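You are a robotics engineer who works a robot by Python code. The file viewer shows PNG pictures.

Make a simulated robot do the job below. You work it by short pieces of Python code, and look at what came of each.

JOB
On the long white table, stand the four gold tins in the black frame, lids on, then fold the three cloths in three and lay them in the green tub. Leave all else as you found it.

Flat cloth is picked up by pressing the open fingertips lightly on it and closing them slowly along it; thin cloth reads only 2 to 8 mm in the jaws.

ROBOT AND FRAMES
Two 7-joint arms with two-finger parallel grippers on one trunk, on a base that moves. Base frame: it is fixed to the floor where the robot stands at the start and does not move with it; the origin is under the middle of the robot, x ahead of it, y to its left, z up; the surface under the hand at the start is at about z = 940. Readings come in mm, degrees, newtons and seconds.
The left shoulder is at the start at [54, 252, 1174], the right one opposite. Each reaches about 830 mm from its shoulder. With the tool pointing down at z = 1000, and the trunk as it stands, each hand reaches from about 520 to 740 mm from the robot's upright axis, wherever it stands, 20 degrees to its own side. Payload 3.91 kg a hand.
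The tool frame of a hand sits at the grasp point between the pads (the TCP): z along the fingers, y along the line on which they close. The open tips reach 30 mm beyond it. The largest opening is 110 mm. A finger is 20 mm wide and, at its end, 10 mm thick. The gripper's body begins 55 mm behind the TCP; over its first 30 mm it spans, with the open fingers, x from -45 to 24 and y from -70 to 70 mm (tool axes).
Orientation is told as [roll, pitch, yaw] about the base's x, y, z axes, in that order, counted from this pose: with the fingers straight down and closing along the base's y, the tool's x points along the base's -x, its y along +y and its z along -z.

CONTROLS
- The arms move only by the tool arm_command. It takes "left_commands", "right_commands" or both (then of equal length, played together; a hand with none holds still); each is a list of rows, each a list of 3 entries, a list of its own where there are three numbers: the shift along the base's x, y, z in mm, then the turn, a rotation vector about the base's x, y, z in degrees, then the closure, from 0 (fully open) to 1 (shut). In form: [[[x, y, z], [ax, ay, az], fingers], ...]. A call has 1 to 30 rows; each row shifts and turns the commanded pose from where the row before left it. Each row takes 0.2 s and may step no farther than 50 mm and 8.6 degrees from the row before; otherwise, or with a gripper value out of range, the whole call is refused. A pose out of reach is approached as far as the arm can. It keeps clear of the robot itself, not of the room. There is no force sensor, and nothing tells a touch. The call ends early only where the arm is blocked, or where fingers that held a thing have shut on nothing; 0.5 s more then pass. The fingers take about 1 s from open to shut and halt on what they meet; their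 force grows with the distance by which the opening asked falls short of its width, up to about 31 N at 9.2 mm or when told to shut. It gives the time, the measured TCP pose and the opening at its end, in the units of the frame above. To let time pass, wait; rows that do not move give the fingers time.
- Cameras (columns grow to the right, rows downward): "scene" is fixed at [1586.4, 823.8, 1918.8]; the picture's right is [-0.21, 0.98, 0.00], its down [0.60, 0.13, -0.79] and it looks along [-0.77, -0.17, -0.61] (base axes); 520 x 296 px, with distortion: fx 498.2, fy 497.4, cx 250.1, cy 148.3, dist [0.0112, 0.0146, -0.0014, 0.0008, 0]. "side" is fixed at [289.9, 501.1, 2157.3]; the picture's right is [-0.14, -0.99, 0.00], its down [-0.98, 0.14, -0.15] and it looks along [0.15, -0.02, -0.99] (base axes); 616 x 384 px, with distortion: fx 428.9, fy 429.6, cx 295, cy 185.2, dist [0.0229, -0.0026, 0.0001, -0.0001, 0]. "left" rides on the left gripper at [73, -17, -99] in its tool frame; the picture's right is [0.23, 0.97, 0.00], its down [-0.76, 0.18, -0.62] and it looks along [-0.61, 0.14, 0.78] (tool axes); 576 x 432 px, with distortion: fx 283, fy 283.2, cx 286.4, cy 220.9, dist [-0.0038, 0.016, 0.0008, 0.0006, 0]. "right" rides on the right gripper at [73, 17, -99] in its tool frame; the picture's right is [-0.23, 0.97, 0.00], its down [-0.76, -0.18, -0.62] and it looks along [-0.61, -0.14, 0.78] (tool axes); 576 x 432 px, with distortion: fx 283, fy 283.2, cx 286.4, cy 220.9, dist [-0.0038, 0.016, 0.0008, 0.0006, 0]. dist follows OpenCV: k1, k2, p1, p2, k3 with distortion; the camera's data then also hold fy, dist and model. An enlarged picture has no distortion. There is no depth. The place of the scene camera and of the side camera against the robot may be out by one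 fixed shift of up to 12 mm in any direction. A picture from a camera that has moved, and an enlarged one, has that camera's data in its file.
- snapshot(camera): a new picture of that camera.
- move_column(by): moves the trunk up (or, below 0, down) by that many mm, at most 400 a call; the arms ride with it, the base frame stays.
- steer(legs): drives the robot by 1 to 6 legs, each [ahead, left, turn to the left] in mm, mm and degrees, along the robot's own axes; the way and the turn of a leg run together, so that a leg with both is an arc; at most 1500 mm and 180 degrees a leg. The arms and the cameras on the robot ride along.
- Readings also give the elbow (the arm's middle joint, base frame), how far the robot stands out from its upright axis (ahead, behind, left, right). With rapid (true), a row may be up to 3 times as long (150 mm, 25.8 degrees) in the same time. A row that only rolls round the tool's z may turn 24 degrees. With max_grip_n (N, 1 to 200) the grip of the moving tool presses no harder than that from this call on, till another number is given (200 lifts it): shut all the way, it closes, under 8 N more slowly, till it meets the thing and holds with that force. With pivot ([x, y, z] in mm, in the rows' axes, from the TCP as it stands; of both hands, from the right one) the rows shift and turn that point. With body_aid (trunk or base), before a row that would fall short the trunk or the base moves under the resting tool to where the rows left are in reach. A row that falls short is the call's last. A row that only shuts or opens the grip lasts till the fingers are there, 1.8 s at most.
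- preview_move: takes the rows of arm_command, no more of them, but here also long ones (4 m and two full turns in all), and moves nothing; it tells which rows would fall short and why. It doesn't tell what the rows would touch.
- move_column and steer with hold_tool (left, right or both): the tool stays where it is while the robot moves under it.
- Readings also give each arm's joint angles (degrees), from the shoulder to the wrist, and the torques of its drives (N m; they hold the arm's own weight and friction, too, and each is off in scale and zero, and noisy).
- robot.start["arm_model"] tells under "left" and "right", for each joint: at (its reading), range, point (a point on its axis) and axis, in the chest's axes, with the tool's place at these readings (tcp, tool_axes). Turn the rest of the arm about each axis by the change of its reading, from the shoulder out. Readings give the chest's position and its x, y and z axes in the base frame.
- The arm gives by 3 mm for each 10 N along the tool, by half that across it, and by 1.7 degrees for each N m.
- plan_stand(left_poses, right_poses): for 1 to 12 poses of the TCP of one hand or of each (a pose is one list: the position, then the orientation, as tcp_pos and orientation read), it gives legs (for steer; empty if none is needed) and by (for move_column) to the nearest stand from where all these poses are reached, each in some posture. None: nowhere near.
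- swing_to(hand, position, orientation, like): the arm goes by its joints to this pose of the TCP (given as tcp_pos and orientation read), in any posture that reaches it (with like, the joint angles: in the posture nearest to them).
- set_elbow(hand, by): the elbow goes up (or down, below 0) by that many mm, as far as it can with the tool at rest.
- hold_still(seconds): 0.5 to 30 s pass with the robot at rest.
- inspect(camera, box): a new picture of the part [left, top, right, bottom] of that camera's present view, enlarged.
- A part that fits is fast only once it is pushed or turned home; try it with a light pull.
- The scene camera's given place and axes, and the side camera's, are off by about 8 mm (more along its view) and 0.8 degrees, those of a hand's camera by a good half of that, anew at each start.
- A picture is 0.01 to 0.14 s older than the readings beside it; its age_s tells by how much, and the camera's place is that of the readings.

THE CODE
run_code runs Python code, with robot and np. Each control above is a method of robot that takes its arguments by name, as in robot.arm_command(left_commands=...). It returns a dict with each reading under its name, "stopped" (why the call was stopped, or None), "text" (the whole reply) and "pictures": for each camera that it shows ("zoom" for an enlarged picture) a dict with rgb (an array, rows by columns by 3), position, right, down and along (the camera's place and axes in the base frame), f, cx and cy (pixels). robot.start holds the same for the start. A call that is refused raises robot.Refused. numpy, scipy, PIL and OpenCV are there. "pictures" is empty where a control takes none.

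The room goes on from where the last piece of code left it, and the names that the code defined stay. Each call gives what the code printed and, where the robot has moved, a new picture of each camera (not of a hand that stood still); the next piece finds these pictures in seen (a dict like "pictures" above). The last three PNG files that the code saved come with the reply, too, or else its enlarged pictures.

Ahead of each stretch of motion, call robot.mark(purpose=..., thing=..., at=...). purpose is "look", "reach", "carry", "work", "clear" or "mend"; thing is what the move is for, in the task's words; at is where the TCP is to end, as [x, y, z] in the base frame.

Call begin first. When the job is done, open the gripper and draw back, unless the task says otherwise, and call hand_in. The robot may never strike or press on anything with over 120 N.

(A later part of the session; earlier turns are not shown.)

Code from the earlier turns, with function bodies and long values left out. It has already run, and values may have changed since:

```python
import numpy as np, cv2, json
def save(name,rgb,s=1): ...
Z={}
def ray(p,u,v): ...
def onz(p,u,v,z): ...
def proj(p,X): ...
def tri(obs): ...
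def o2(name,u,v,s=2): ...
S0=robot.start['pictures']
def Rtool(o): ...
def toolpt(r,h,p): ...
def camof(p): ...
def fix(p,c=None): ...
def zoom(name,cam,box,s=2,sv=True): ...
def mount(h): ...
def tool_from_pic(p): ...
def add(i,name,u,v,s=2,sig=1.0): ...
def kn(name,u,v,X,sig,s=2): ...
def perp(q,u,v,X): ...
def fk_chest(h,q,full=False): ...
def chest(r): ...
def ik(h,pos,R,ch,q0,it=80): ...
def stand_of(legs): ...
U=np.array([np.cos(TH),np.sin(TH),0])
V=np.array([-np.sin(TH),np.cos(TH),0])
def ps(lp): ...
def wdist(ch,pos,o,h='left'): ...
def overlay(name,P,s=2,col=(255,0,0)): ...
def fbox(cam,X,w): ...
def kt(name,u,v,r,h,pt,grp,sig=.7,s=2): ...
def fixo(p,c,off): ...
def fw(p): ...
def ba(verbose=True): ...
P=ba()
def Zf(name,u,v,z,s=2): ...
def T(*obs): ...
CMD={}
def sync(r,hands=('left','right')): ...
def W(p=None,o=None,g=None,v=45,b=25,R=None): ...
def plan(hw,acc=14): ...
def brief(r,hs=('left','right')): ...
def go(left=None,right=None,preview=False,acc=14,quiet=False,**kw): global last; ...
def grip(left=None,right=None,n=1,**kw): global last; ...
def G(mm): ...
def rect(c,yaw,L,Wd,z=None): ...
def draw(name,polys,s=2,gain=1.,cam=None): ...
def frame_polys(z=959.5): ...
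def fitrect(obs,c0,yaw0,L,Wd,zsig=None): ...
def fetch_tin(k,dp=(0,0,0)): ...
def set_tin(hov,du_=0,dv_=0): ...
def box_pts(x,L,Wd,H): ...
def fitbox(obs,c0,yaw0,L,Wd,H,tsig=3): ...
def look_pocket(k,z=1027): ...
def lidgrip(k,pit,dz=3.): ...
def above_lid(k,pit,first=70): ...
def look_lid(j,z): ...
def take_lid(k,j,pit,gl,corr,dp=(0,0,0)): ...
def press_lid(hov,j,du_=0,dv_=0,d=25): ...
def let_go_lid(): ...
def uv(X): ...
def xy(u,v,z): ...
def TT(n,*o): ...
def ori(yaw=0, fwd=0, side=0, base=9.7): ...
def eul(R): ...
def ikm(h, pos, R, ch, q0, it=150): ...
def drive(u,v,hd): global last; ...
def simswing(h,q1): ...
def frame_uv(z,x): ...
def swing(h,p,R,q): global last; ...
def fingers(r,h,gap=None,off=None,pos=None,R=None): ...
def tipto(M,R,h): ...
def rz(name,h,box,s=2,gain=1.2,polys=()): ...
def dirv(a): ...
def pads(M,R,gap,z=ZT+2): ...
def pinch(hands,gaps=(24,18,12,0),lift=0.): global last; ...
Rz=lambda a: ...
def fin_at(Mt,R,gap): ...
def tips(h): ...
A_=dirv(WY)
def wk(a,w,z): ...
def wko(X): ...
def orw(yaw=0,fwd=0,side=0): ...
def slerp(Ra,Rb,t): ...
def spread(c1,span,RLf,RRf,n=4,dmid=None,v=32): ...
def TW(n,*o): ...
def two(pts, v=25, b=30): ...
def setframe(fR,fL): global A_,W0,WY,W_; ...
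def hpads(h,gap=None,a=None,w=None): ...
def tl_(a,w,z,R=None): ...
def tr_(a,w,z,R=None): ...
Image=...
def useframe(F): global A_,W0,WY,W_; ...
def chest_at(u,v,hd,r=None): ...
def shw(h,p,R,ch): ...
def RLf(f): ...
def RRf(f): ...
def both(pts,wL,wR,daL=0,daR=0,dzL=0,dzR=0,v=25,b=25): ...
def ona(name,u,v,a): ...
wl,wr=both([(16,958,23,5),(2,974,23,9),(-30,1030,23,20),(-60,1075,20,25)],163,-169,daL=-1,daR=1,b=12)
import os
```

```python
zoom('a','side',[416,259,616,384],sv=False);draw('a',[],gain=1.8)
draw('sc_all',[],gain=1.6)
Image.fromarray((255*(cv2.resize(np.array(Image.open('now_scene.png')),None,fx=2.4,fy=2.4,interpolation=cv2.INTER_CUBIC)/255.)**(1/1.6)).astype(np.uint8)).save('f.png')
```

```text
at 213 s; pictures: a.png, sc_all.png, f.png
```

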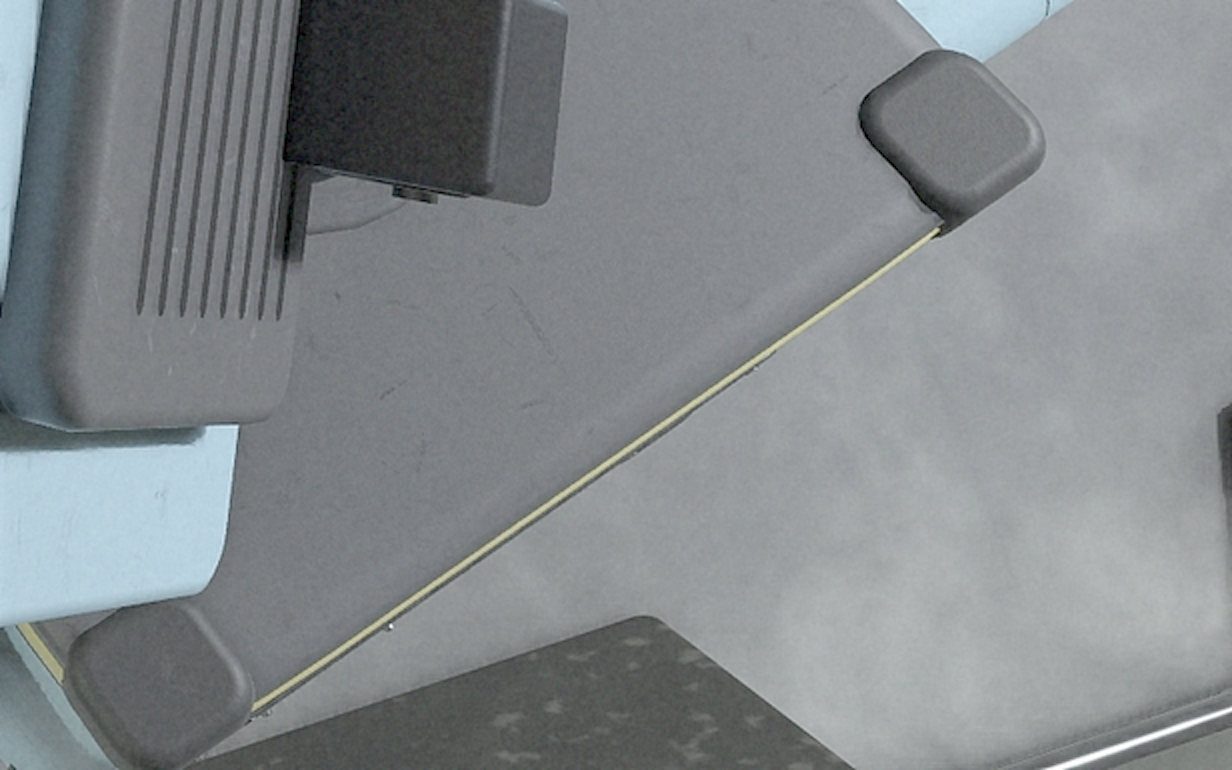

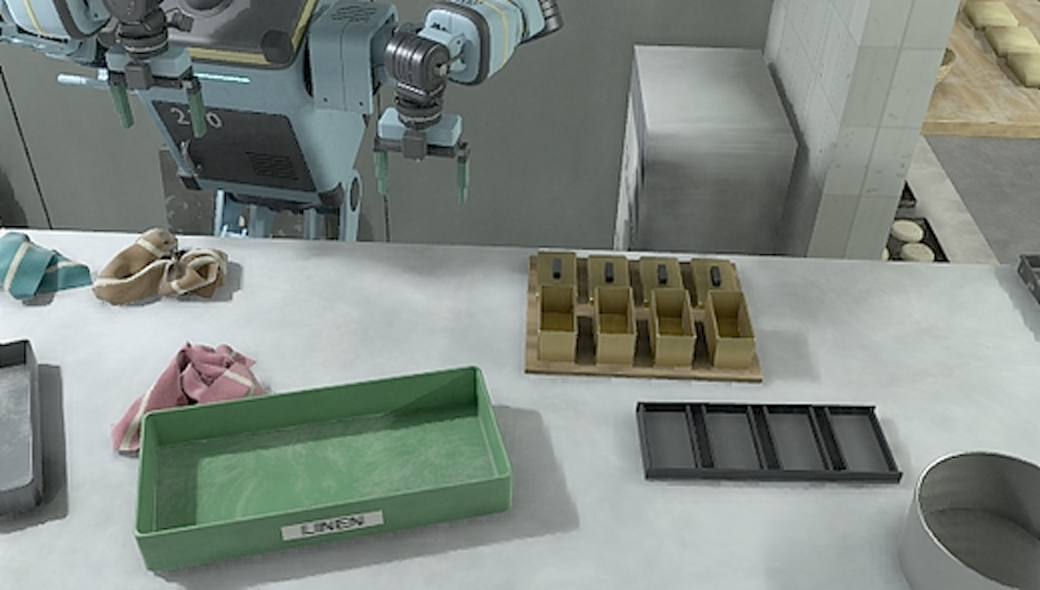

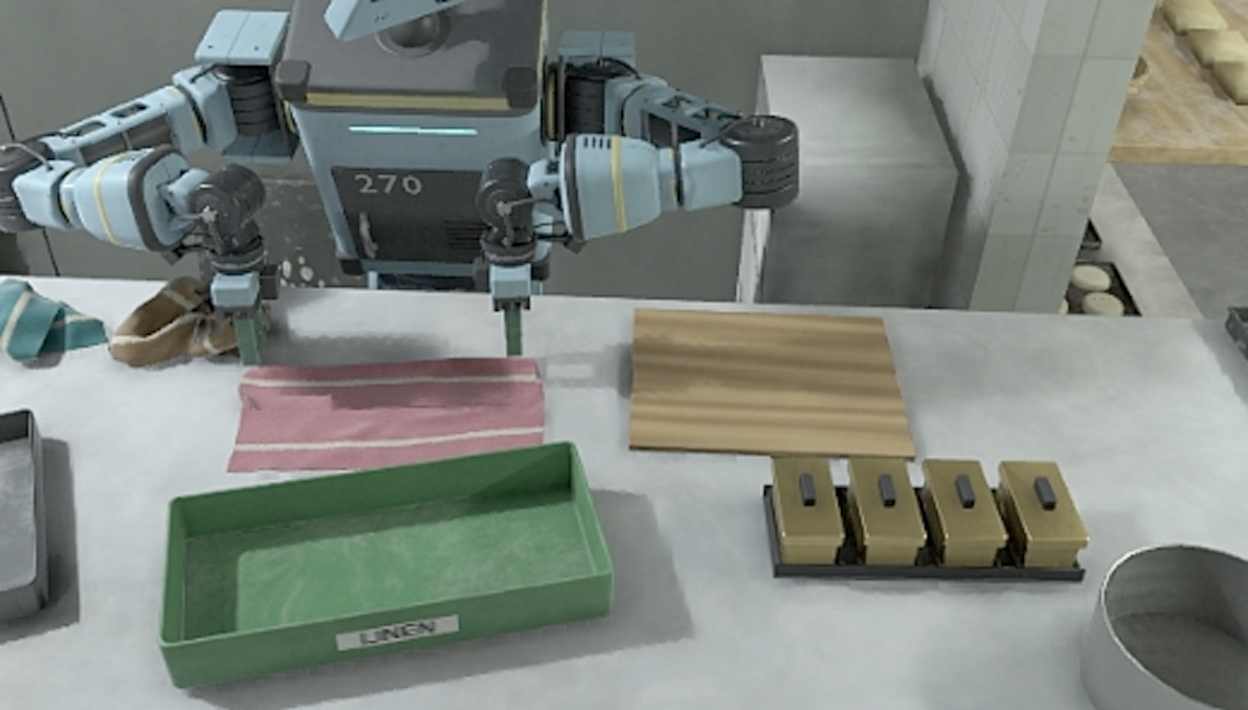

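```python
def rayz(n,u,v):
    p,u,v=o2(n,u,v);return ray(fw(p) if 'cam' in p and p['cam'] else fw(dict(p,cam='scene' if p['position'][0]>1000 else 'side')),u,v)
o,d1=rayz('sc_all',160,152);_,d2=rayz('sc_all',167,228);n=np.cross(d1,d2)
for u,v in[(652,615),(855,768)]:
    o2_,d=rayz('a',u,v);t=((o-o2_)@n)/(d@n);print(uv(o2_+t*d))
for z in(0,200,400,600):
    o2_,d=rayz('a',652,615);o3,d3=rayz('a',190,768);print(z,uv(o2_+d*(z-o2_[2])/d[2]),uv(o3+d3*(z-o3[2])/d3[2]),uv(o+d1*(z-o[2])/d1[2]),uv(o+d2*(z-o[2])/d2[2]))
o4,d4=rayz('a',1150,730)
for z in(0,400,800):print('rail',uv(o4+d4*(z-o4[2])/d4[2]))
```

```text
[-501.9 -502.9 -136.7]
[-524.8 -474.1  174.6]
0 [-450.3 -446.8    0. ] [-446.8  -63.1    0. ] [-1602.3  -880.7     0. ] [-1087.5  -696.4     0. ]
200 [-374.9 -364.6  200. ] [-371.7  -16.4  200. ] [-1258.3  -733.7   200. ] [-796.9 -568.5  200. ]
400 [-299.4 -282.4  400. ] [-296.6   30.4  400. ] [-914.3 -586.7  400. ] [-506.3 -440.6  400. ]
600 [-224.  -200.2  600. ] [-221.4   77.1  600. ] [-570.3 -439.7  600. ] [-215.6 -312.7  600. ]
rail [-646.6 -784.2    0. ]
rail [-459.5 -557.5  400. ]
rail [-272.3 -330.8  800. ]
at 213 s; pictures: none, as the robot has not moved
```

```python
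robot.mark(purpose='reach',thing='brown cloth',at=xy(354,-20,1000).tolist())
drive(-60,130,9.7)
C=xy(395,-55,960)
zoom('sb','side',fbox('side',C,110),sv=False);draw('sb',[],gain=1.4)
zoom('cb','scene',fbox('scene',C,100),sv=False);draw('cb',[],gain=1.4)
```

```text
[np.float64(-193.79985896235937), np.float64(45.72932193578474), -14.7] [-85.6, 120.1, 9.7] None
t 215.5 stopped None chest [-46.6, 126.3, 1182.8]
  left [544.9, 382.5, 1107.7] [19.7, -0.1, -80.4] gap 19.9 err [0. 0. 0.] q [126.9, 22.5, -94.5, 68.3, 87.7, -81.8, -43.9] elb [217.0, 528.1, 1251.0]
  right [600.2, 53.5, 1101.0] [-20.0, 0.0, 99.7] gap 20.6 err [0. 0. 0.] q [122.5, 26.5, -87.8, 70.8, 82.1, -84.7, -45.5] elb [336.1, -186.9, 1228.9]
at 215 s; pictures: scene, right, left, side, sb.png, cb.png
```

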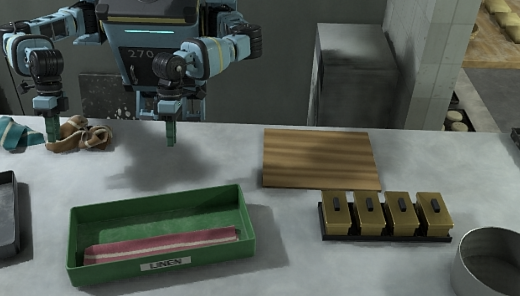

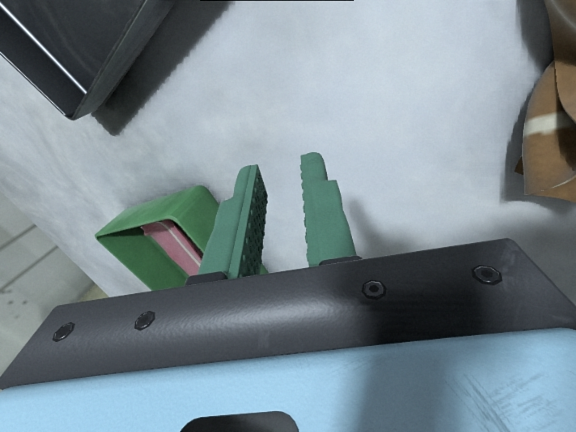

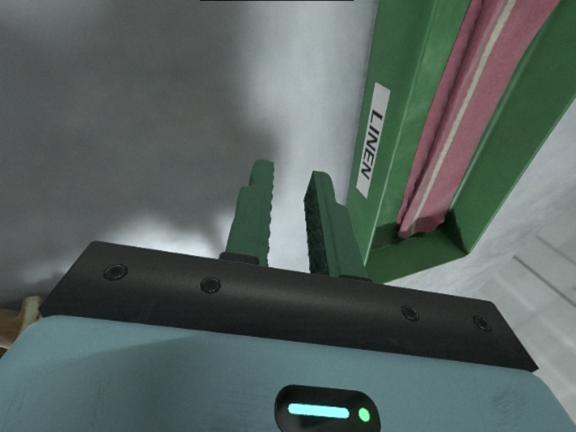

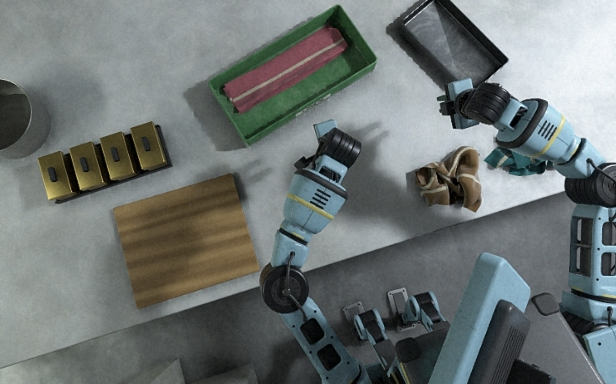

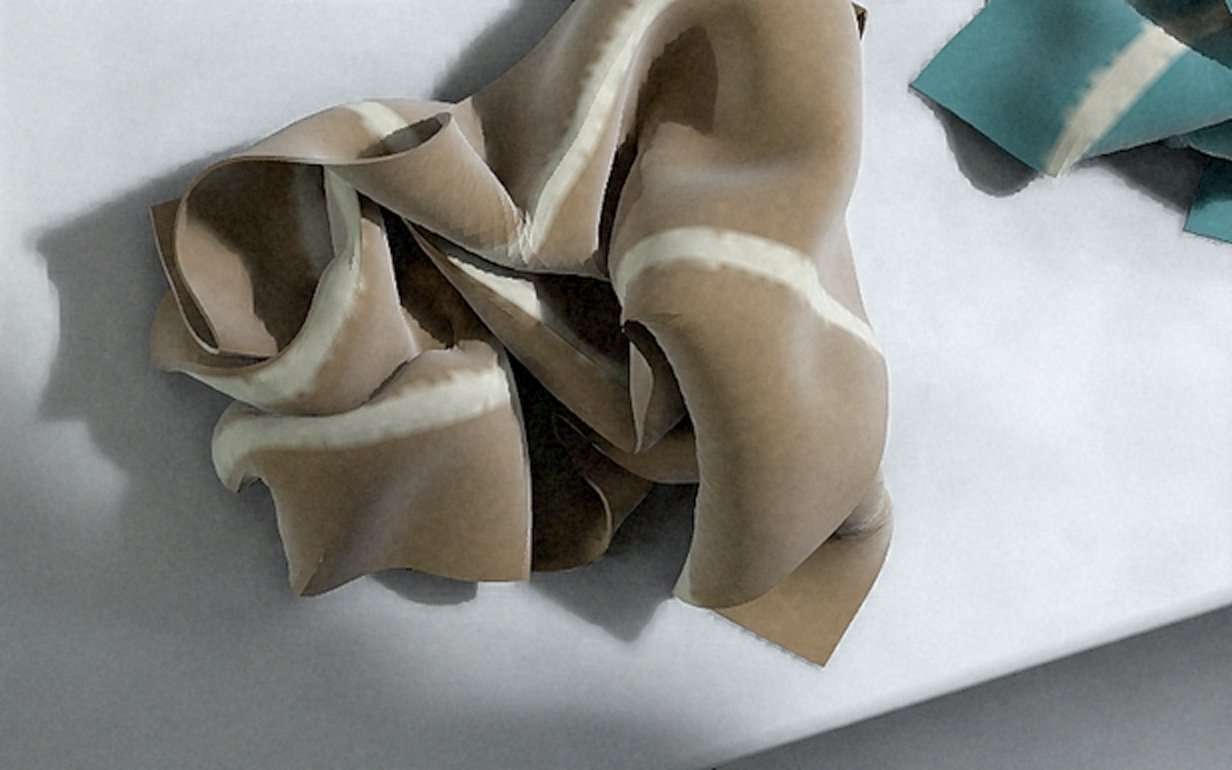

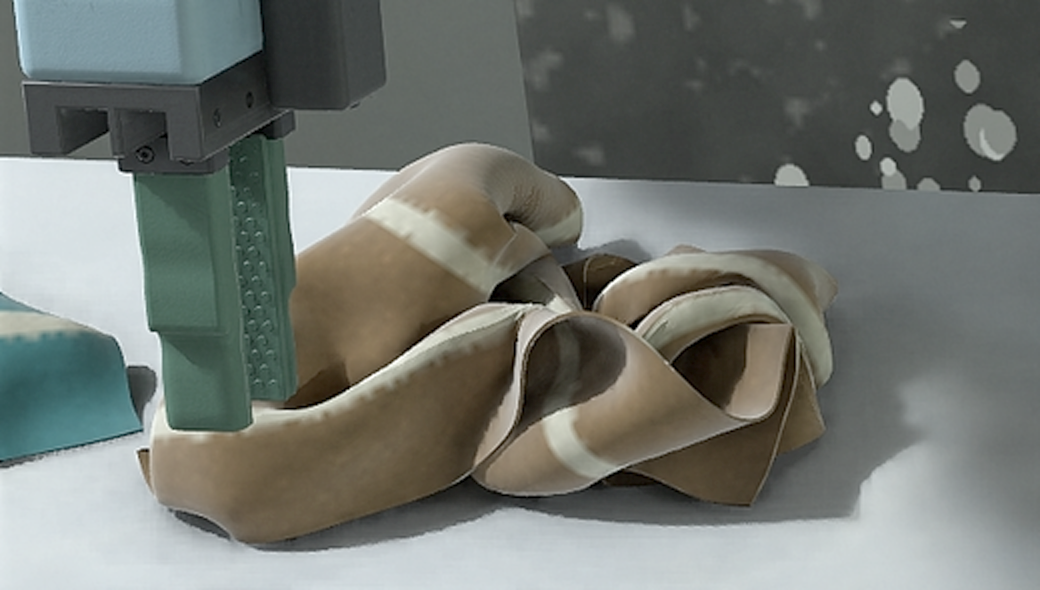

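```python
Rb=ori(-35,0,0)
wr=[W(tipto(xy(380,-70,1075),ori(5,4,0),'right'),R=ori(5,4,0),v=48,b=50),W(tipto(xy(318,-78,1030),Rb,'right'),R=Rb,g=G(28),v=40)]
r=go(right=wr,preview=True)
if 'short' not in r['text']:
    robot.mark(purpose='reach',thing='brown cloth',at=wr[-1]['p'].tolist())
    go(right=wr)
    rz('ra','right',[100,0,460,270],gain=1.5)
```

```text
19 rows: every row is in reach
19 rows
t 219.7 stopped None chest [-47.1, 126.5, 1181.4]
  right [324.9, -25.0, 1058.0] [-0.1, -0.1, -25.4] gap 26.6 err [-0.8  0.1 -0.5] q [123.0, 53.2, -86.6, 128.4, 101.8, -95.2, 110.9] elb [272.0, -327.0, 1213.8]
at 220 s; pictures: scene, right, side, ra.png
```

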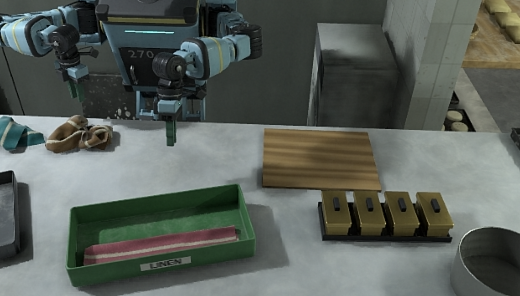

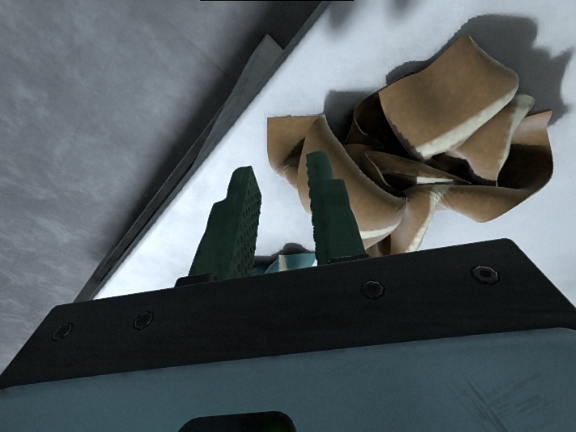

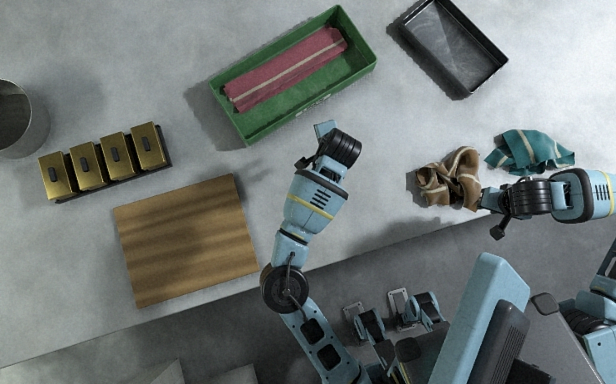

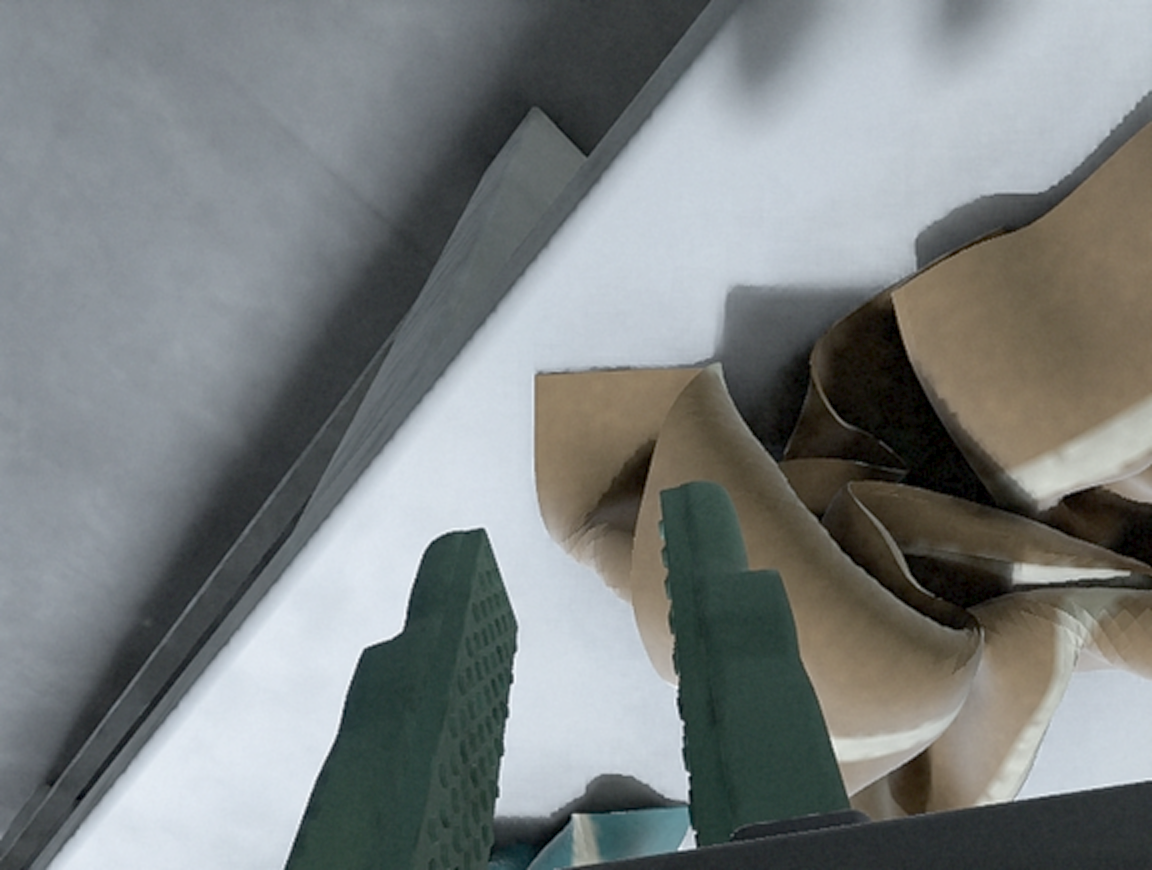

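```python
rz('rb','right',[250,80,410,200],gain=1.6)
zoom('sb2','side',fbox('side',xy(330,-85,950),60),sv=False);draw('sb2',[],gain=1.4)
rz('rc','right',[330,10,570,190],gain=1.6)
```

```text
at 220 s; pictures: rb.png, sb2.png, rc.png
```

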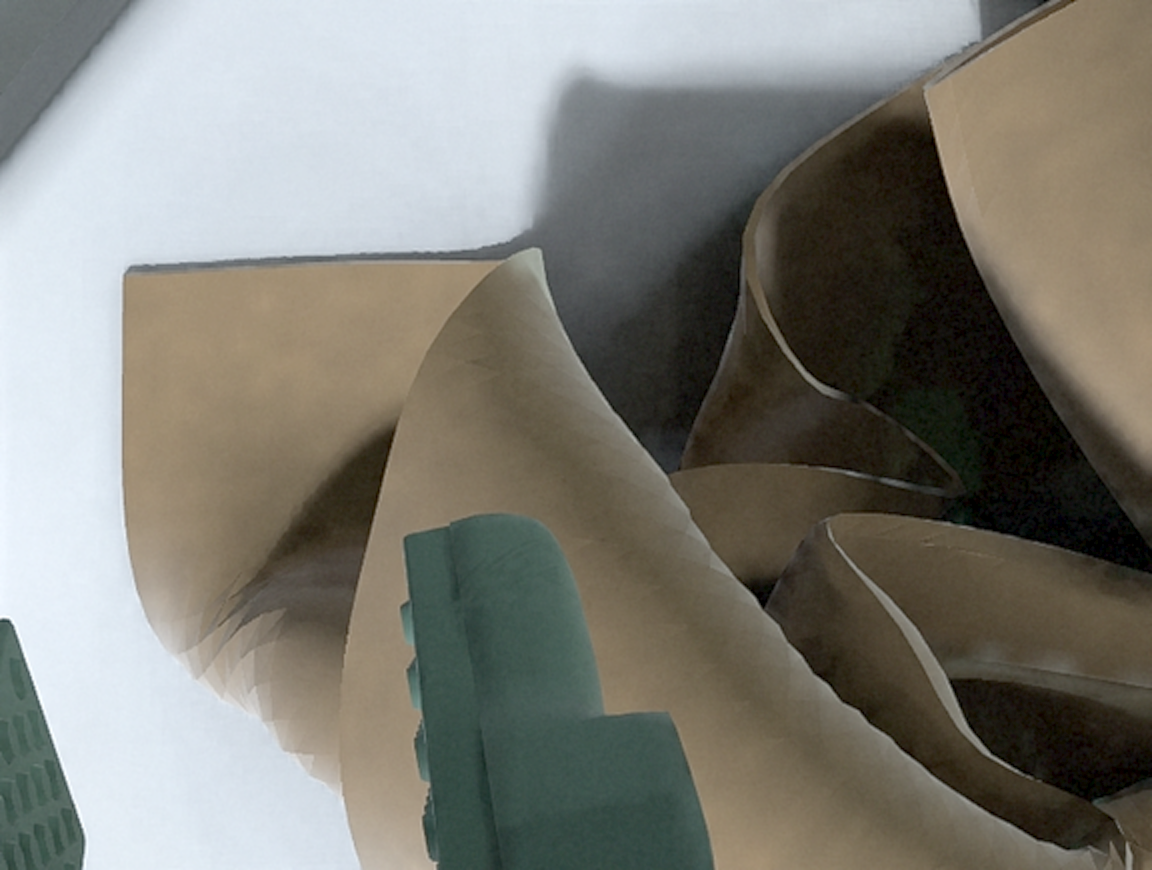

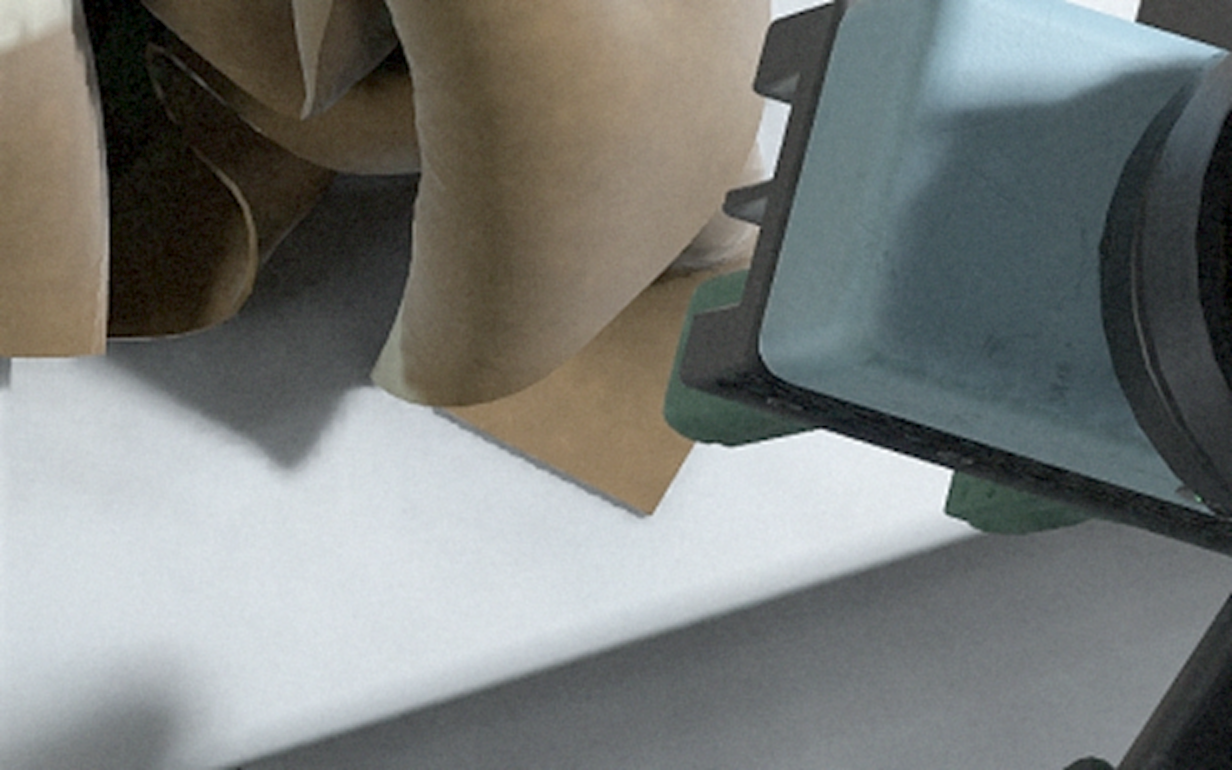

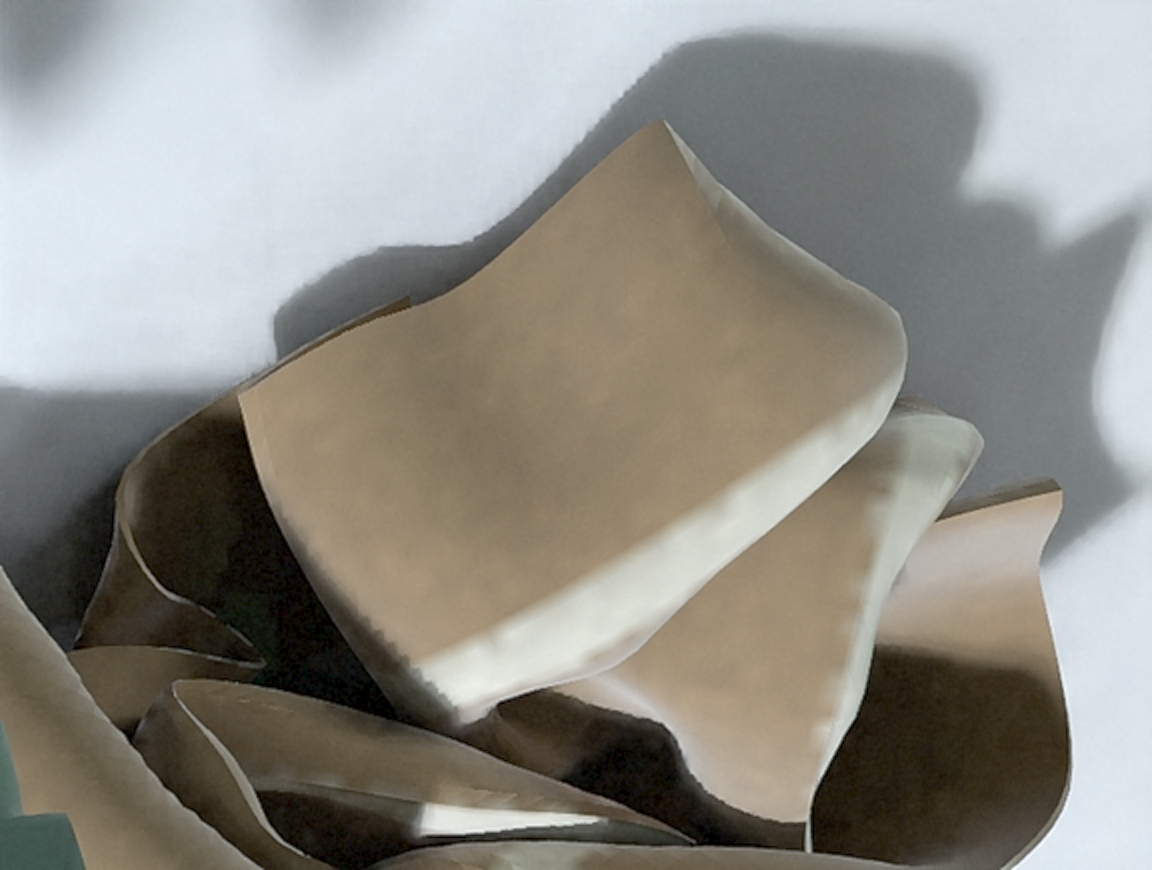

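```python
c0=TT('c0',('rb',126,270),('sb2',650,514));k0=TT('k0',('rb',540,250),('sb2',374,378))
TT('dimple',('rb',205,650),('sb2',757,258))
c0f=Zf('rb',126,270,939);e1=Zf('rb',480,262,939);e2=Zf('rb',124,500,939)
ds=(e1-c0f)/np.linalg.norm(e1-c0f);dl=(e2-c0f)/np.linalg.norm(e2-c0f)
print(uv(c0f),np.degrees(np.arctan2(ds@V,ds@U)),np.degrees(np.arctan2(dl@V,dl@U)))
def loc(X): return np.array([(X-c0f)@ds,(X-c0f)@dl,X[2]]).round(1)
print('k0',loc(k0),'cam',loc(fw(Z['rb'])['position']))
for u,v in[(430,345),(400,420),(360,580),(342,700)]:
    print([loc(Zf('rb',u,v,z)).tolist() for z in(939,960,980,1000)])
for u,v in[(500,398),(580,352),(680,268),(740,185)]:
    print('side',[loc(Zf('sb2',u,v,z)).tolist() for z in(939,960,980,1000)])
print('shadow',loc(Zf('rb',400,422,939)),loc(Zf('rb',250,575,939)),loc(Zf('rb',150,625,939)))
print('table edge',loc(Zf('rb',60,100,937)),loc(Zf('sb2',600,660,937)),uv(Zf('sb2',600,660,937)))
```

```text
c0 [320.3 -36.9 931.3] uv [309.5 -90.4 931.3] [1.6, 1.6]
k0 [343.7   1.1 940.5] uv [339.  -56.8 940.5] [1.5, 1.5]
dimple [353.5 -52.1 949.3] uv [ 339.7 -110.9  949.3] [0.0, 0.0]
[307.3 -86.7 939. ] 43.24367903519609 -50.91246603172057
k0 [ 43.6  -3.2 940.5] cam [  15.7  -74.1 1157.7]
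[[32.5, 6.4, 939.0], [30.9, -1.3, 960.0], [29.4, -8.7, 980.0], [27.9, -16.0, 1000.0]]
[[29.5, 15.0, 939.0], [28.1, 6.5, 960.0], [26.9, -1.7, 980.0], [25.6, -9.8, 1000.0]]
[[25.2, 34.7, 939.0], [24.3, 24.2, 960.0], [23.4, 14.3, 980.0], [22.5, 4.3, 1000.0]]
[[23.1, 50.8, 939.0], [22.4, 38.8, 960.0], [21.7, 27.4, 980.0], [21.0, 16.0, 1000.0]]
side [[26.4, 6.0, 939.0], [32.9, -0.5, 960.0], [39.1, -6.7, 980.0], [45.3, -12.9, 1000.0]]
side [[19.5, 17.7, 939.0], [26.1, 11.0, 960.0], [32.4, 4.6, 980.0], [38.7, -1.8, 1000.0]]
side [[12.4, 35.5, 939.0], [19.1, 28.5, 960.0], [25.6, 21.9, 980.0], [32.0, 15.2, 1000.0]]
side [[10.1, 50.3, 939.0], [16.9, 43.0, 960.0], [23.4, 36.1, 980.0], [29.8, 29.2, 1000.0]]
shadow [ 29.5  15.3 939. ] [ 12.3  34.7 939. ] [  0.2  41.8 939. ]
table edge [ -5.8 -16.2 937. ] [ -2.2 -17.3 937. ] [293.7 -75.5 937. ]
at 220 s; pictures: none, as the robot has not moved
```

```python
rz('rd','right',[396,95,576,230],gain=1.6)
zoom('sb3','side',fbox('side',xy(455,-15,965),60),sv=False);draw('sb3',[],gain=1.4)
zoom('cb3','scene',fbox('scene',xy(455,-15,965),60),sv=False);draw('cb3',[],gain=1.4)
```

```text
at 220 s; pictures: rd.png, sb3.png, cb3.png
```

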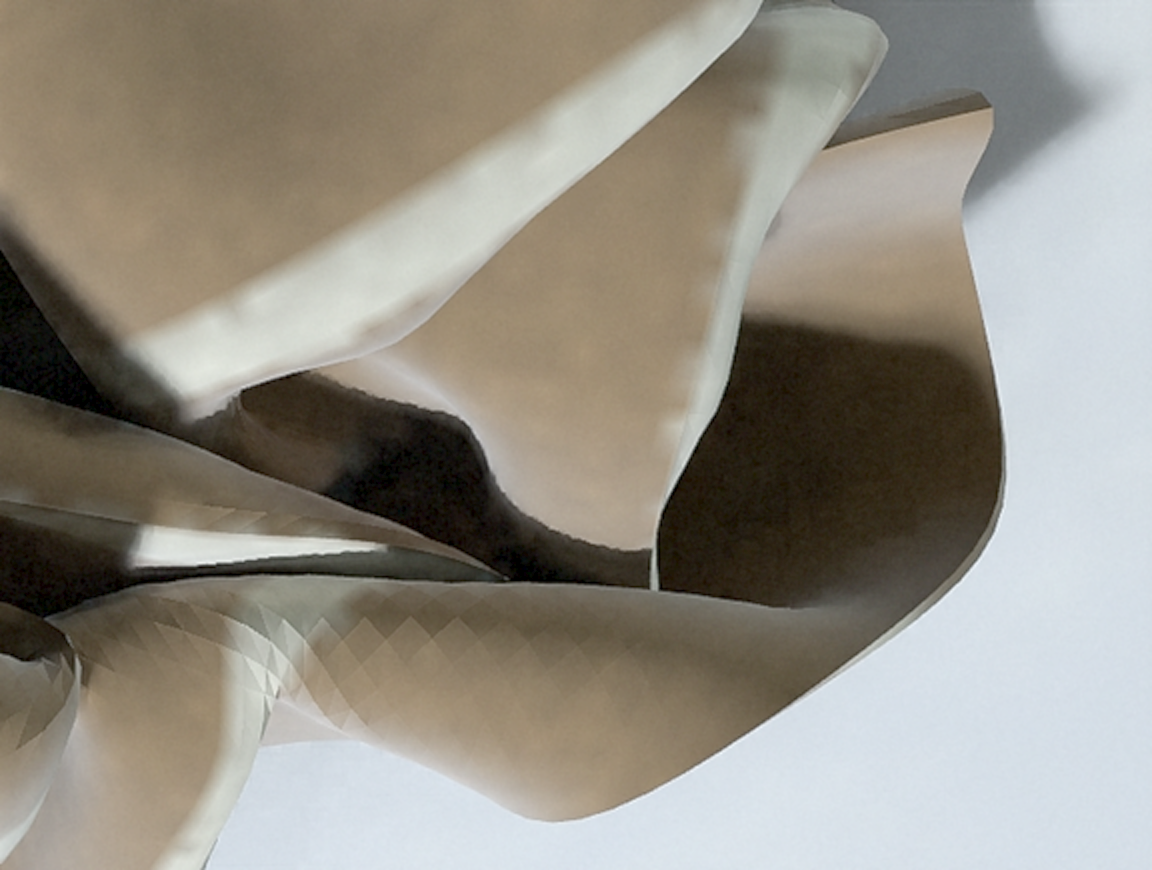

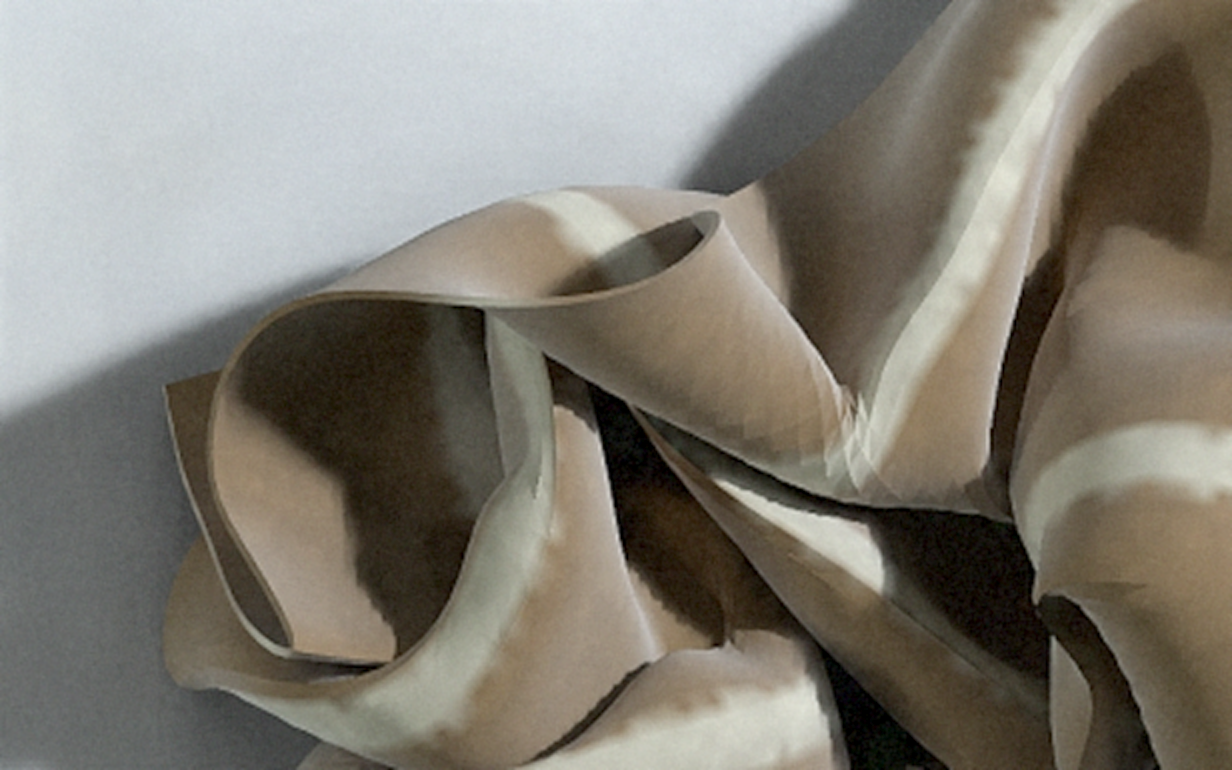

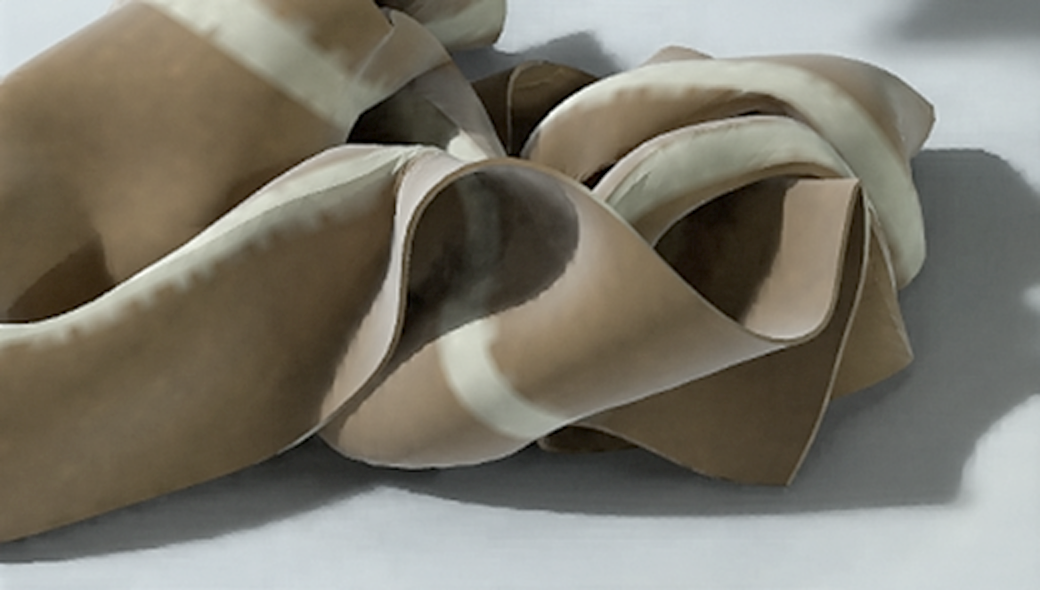

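```python
def curve3(nA,ptsA,nB,ptsB,step=4):
    B=np.array(ptsB,float);s=np.r_[0,np.cumsum(np.linalg.norm(np.diff(B,axis=0),axis=1))];ss=np.arange(0,s[-1],step)
    Bs=np.c_[np.interp(ss,s,B[:,0]),np.interp(ss,s,B[:,1])];RB=[rayz(nB,*b) for b in Bs];out=[]
    for a in ptsA:
        o,d=rayz(nA,*a);es=[]
        for o2_,d2 in RB:
            n=np.cross(d,d2);es.append((o2_-o)@n/np.linalg.norm(n))
        es=np.array(es);idx=list(np.nonzero(es[:-1]*es[1:]<=0)[0]) or [int(np.abs(es).argmin())]
        sol=[T((nA,)+tuple(a),(nB,)+tuple(Bs[i])) for i in idx];out.append([x[0] for x in sol])
        print(a,[(uv(x[0]).round(1).tolist(),Bs[i].round().tolist(),x[1][0]) for x,i in zip(sol,idx)])
    return out
o_=curve3('sb3',[(290,650),(250,570),(215,480),(213,410),(250,330),(310,297),(400,292),(480,300),(560,302),(640,285),(700,245),(715,215)],'cb3',[(858,182),(845,240),(832,310),(815,336),(780,341),(745,328),(690,282),(640,235),(590,190),(540,165),(500,160),(450,175),(415,215),(403,280),(395,345)])
TT('c3',('sb3',165,387),('cb3',790,485));TT('stripe low',('sb3',570,195),('cb3',500,405));TT('apex',('sb3',860,450),('cb3',405,160))
```

```text
(290, 650) [([433.5, 37.1, 955.6], [838.0, 280.0], 0.0), ([433.9, 34.8, 948.4], [831.0, 311.0], 0.1)]
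(250, 570) [([444.8, 43.0, 968.8], [841.0, 260.0], 0.0), ([445.6, 39.3, 957.4], [831.0, 311.0], 0.1)]
(215, 480) [([458.5, 41.2, 962.5], [818.0, 331.0], 0.0)]
(213, 410) [([467.4, 39.7, 967.3], [793.0, 339.0], 0.0)]
(250, 330) [([475.6, 34.2, 976.1], [744.0, 327.0], 0.2)]
(310, 297) [([476.6, 28.0, 984.8], [701.0, 291.0], 0.3)]
(400, 292) [([472.9, 18.8, 992.7], [648.0, 242.0], 0.2)]
(480, 300) [([468.2, 10.7, 997.4], [606.0, 205.0], 0.2)]
(560, 302) [([464.4, 1.8, 1001.0], [560.0, 175.0], 0.2)]
(640, 285) [([463.2, -8.6, 1002.9], [502.0, 160.0], 0.1)]
(700, 245) [([466.2, -19.6, 999.1], [441.0, 185.0], 0.1)]
(715, 215) [([469.8, -24.4, 994.8], [415.0, 215.0], 0.4)]
c3 [462.  115.5 939.1] uv [474.8  36.  939.1] [0.5, 0.5]
stripe low [476.6  65.6 961.4] uv [480.9 -15.7 961.4] [4.0, 4.0]
apex [435.   35.2 981. ] uv [434.7 -38.6 981. ] [0.7, 0.7]
at 220 s; pictures: none, as the robot has not moved
```

```python
Rb=ori(72,0,0)
wr=[W(tipto(xy(395,-35,1062),ori(20,0,0),'right'),R=ori(20,0,0),v=48,b=50),W(tipto(xy(473,19,1040),ori(68,0,0),'right'),R=ori(68,0,0),g=G(22),v=42,b=15),W(tipto(xy(473,19,1014),Rb,'right'),R=Rb,g=G(22),v=15)]
robot.mark(purpose='reach',thing='brown cloth',at=wr[-1]['p'].tolist())
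go(right=wr)
hem=np.array([x[-1] for x in o_[2:]])
rz('ra','right',[150,40,450,265],gain=1.5,polys=[np.r_[hem,hem[::-1]]]+fin_at(xy(473,19,972),Rb,22))
```

```text
18 rows
t 223.7 stopped None chest [-47.5, 126.3, 1183.0]
  right [462.2, 96.9, 1041.9] [-0.2, -0.2, 81.7] gap 23.4 err [ 0.1  0.3 -0.6] q [116.4, 26.2, -85.4, 88.5, 92.9, -96.0, -9.5] elb [340.0, -185.1, 1196.9]
at 224 s; pictures: scene, right, side, ra.png
```

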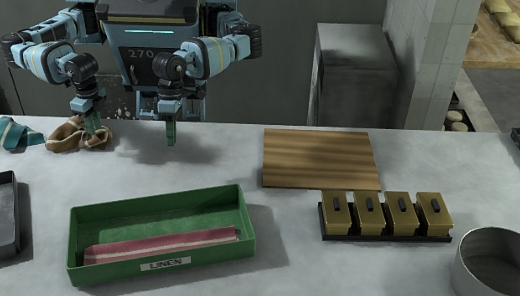

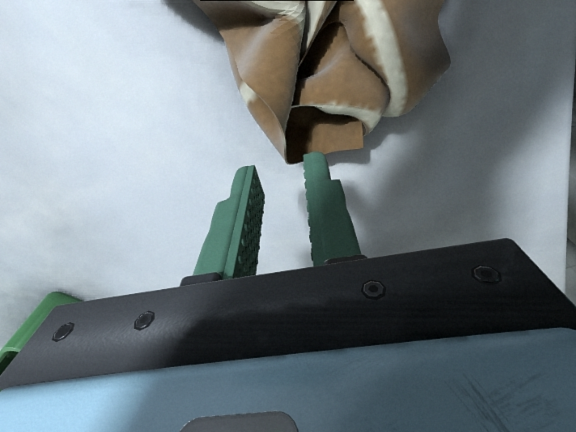

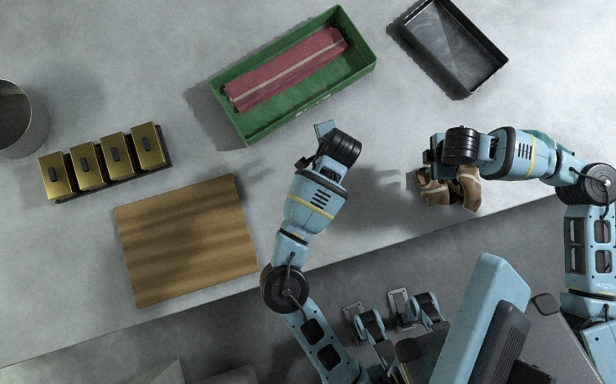

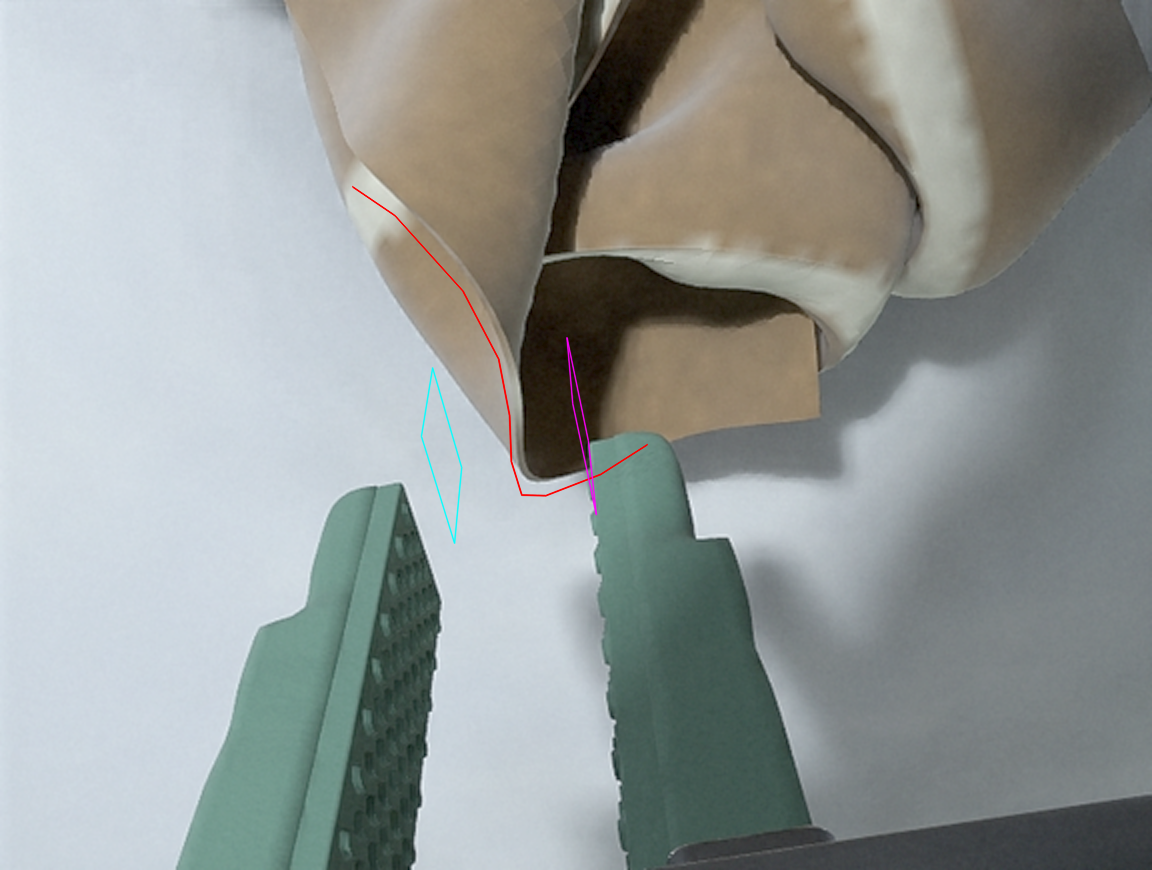

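```python
wr=[W(tipto(xy(472,18,973),Rb,'right'),R=Rb,v=14)]
robot.mark(purpose='reach',thing='brown cloth',at=wr[-1]['p'].tolist())
go(right=wr);grip(right=1.)
rz('ra','right',[150,40,450,265],gain=1.5)
```

```text
4 rows
t 225.0 stopped None chest [-47.6, 126.4, 1183.0]
  right [460.5, 95.9, 1001.8] [-0.1, -0.3, 81.6] gap 23.4 err [-0.8  0.4  0.3] q [112.5, 26.8, -86.7, 89.8, 89.6, -92.9, -9.0] elb [340.0, -188.9, 1175.1]
t 225.5 stopped None chest [-47.6, 126.4, 1183.0]
  right [460.5, 95.9, 1001.7] [-0.2, -0.3, 81.6] gap 2.1 err [-0.8  0.4  0.2] q [112.5, 26.8, -86.7, 89.8, 89.6, -92.8, -9.0] elb [340.0, -188.9, 1175.1]
at 226 s; pictures: scene, right, side, ra.png
```

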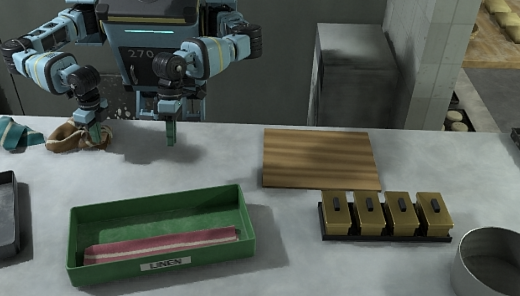

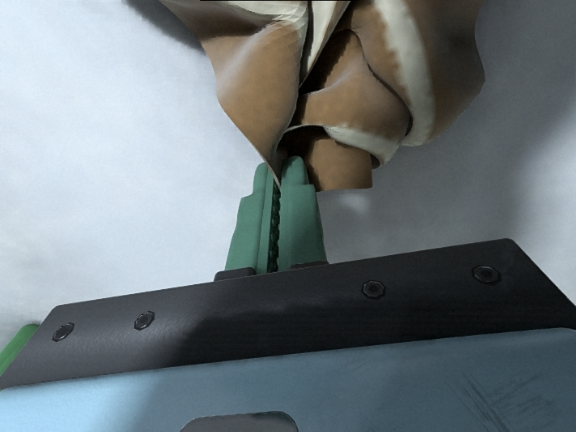

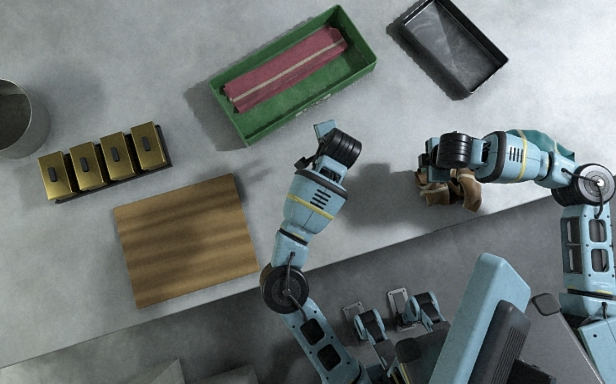

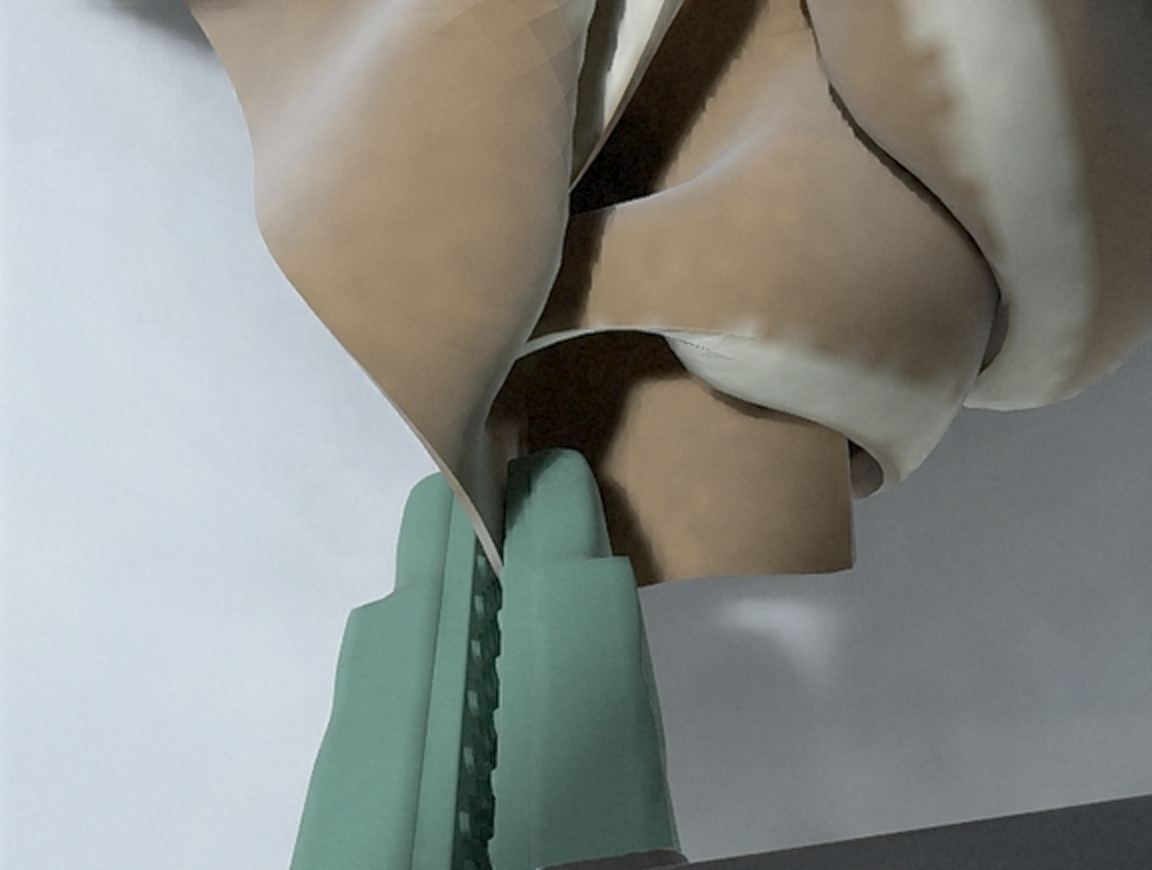

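```python
R1=ori(72,10,0);R2=ori(72,28,0)
wr=[W(tipto(xy(465,15,1130),R1,'right'),R=R1,v=36,b=50),W(tipto(xy(460,45,1360),R2,'right'),R=R2,v=42)]
r=go(right=wr,preview=True)
if 'short' not in r['text']:
    robot.mark(purpose='carry',thing='brown cloth',at=wr[-1]['p'].tolist())
    go(right=wr)
    last=robot.hold_still(seconds=0.8)
    C=xy(460,45,1170)
    zoom('cb','scene',fbox('scene',C,220),sv=False);draw('cb',[],gain=1.5)
    zoom('sb','side',fbox('side',C,200),sv=False);draw('sb',[],gain=1.5)
    rz('ra','right',[120,0,460,255],gain=1.5)
```

```text
12 rows: every row is in reach
12 rows
t 228.4 stopped None chest [-47.4, 126.3, 1182.8]
  right [430.2, 118.1, 1385.8] [-26.9, -8.3, 83.8] gap 2.1 err [-0.9  0.4  0.8] q [153.2, 17.4, -80.1, 73.7, 97.8, -106.1, -13.7] elb [266.9, -148.0, 1390.0]
at 232 s; pictures: scene, right, side, cb.png, sb.png, ra.png
```

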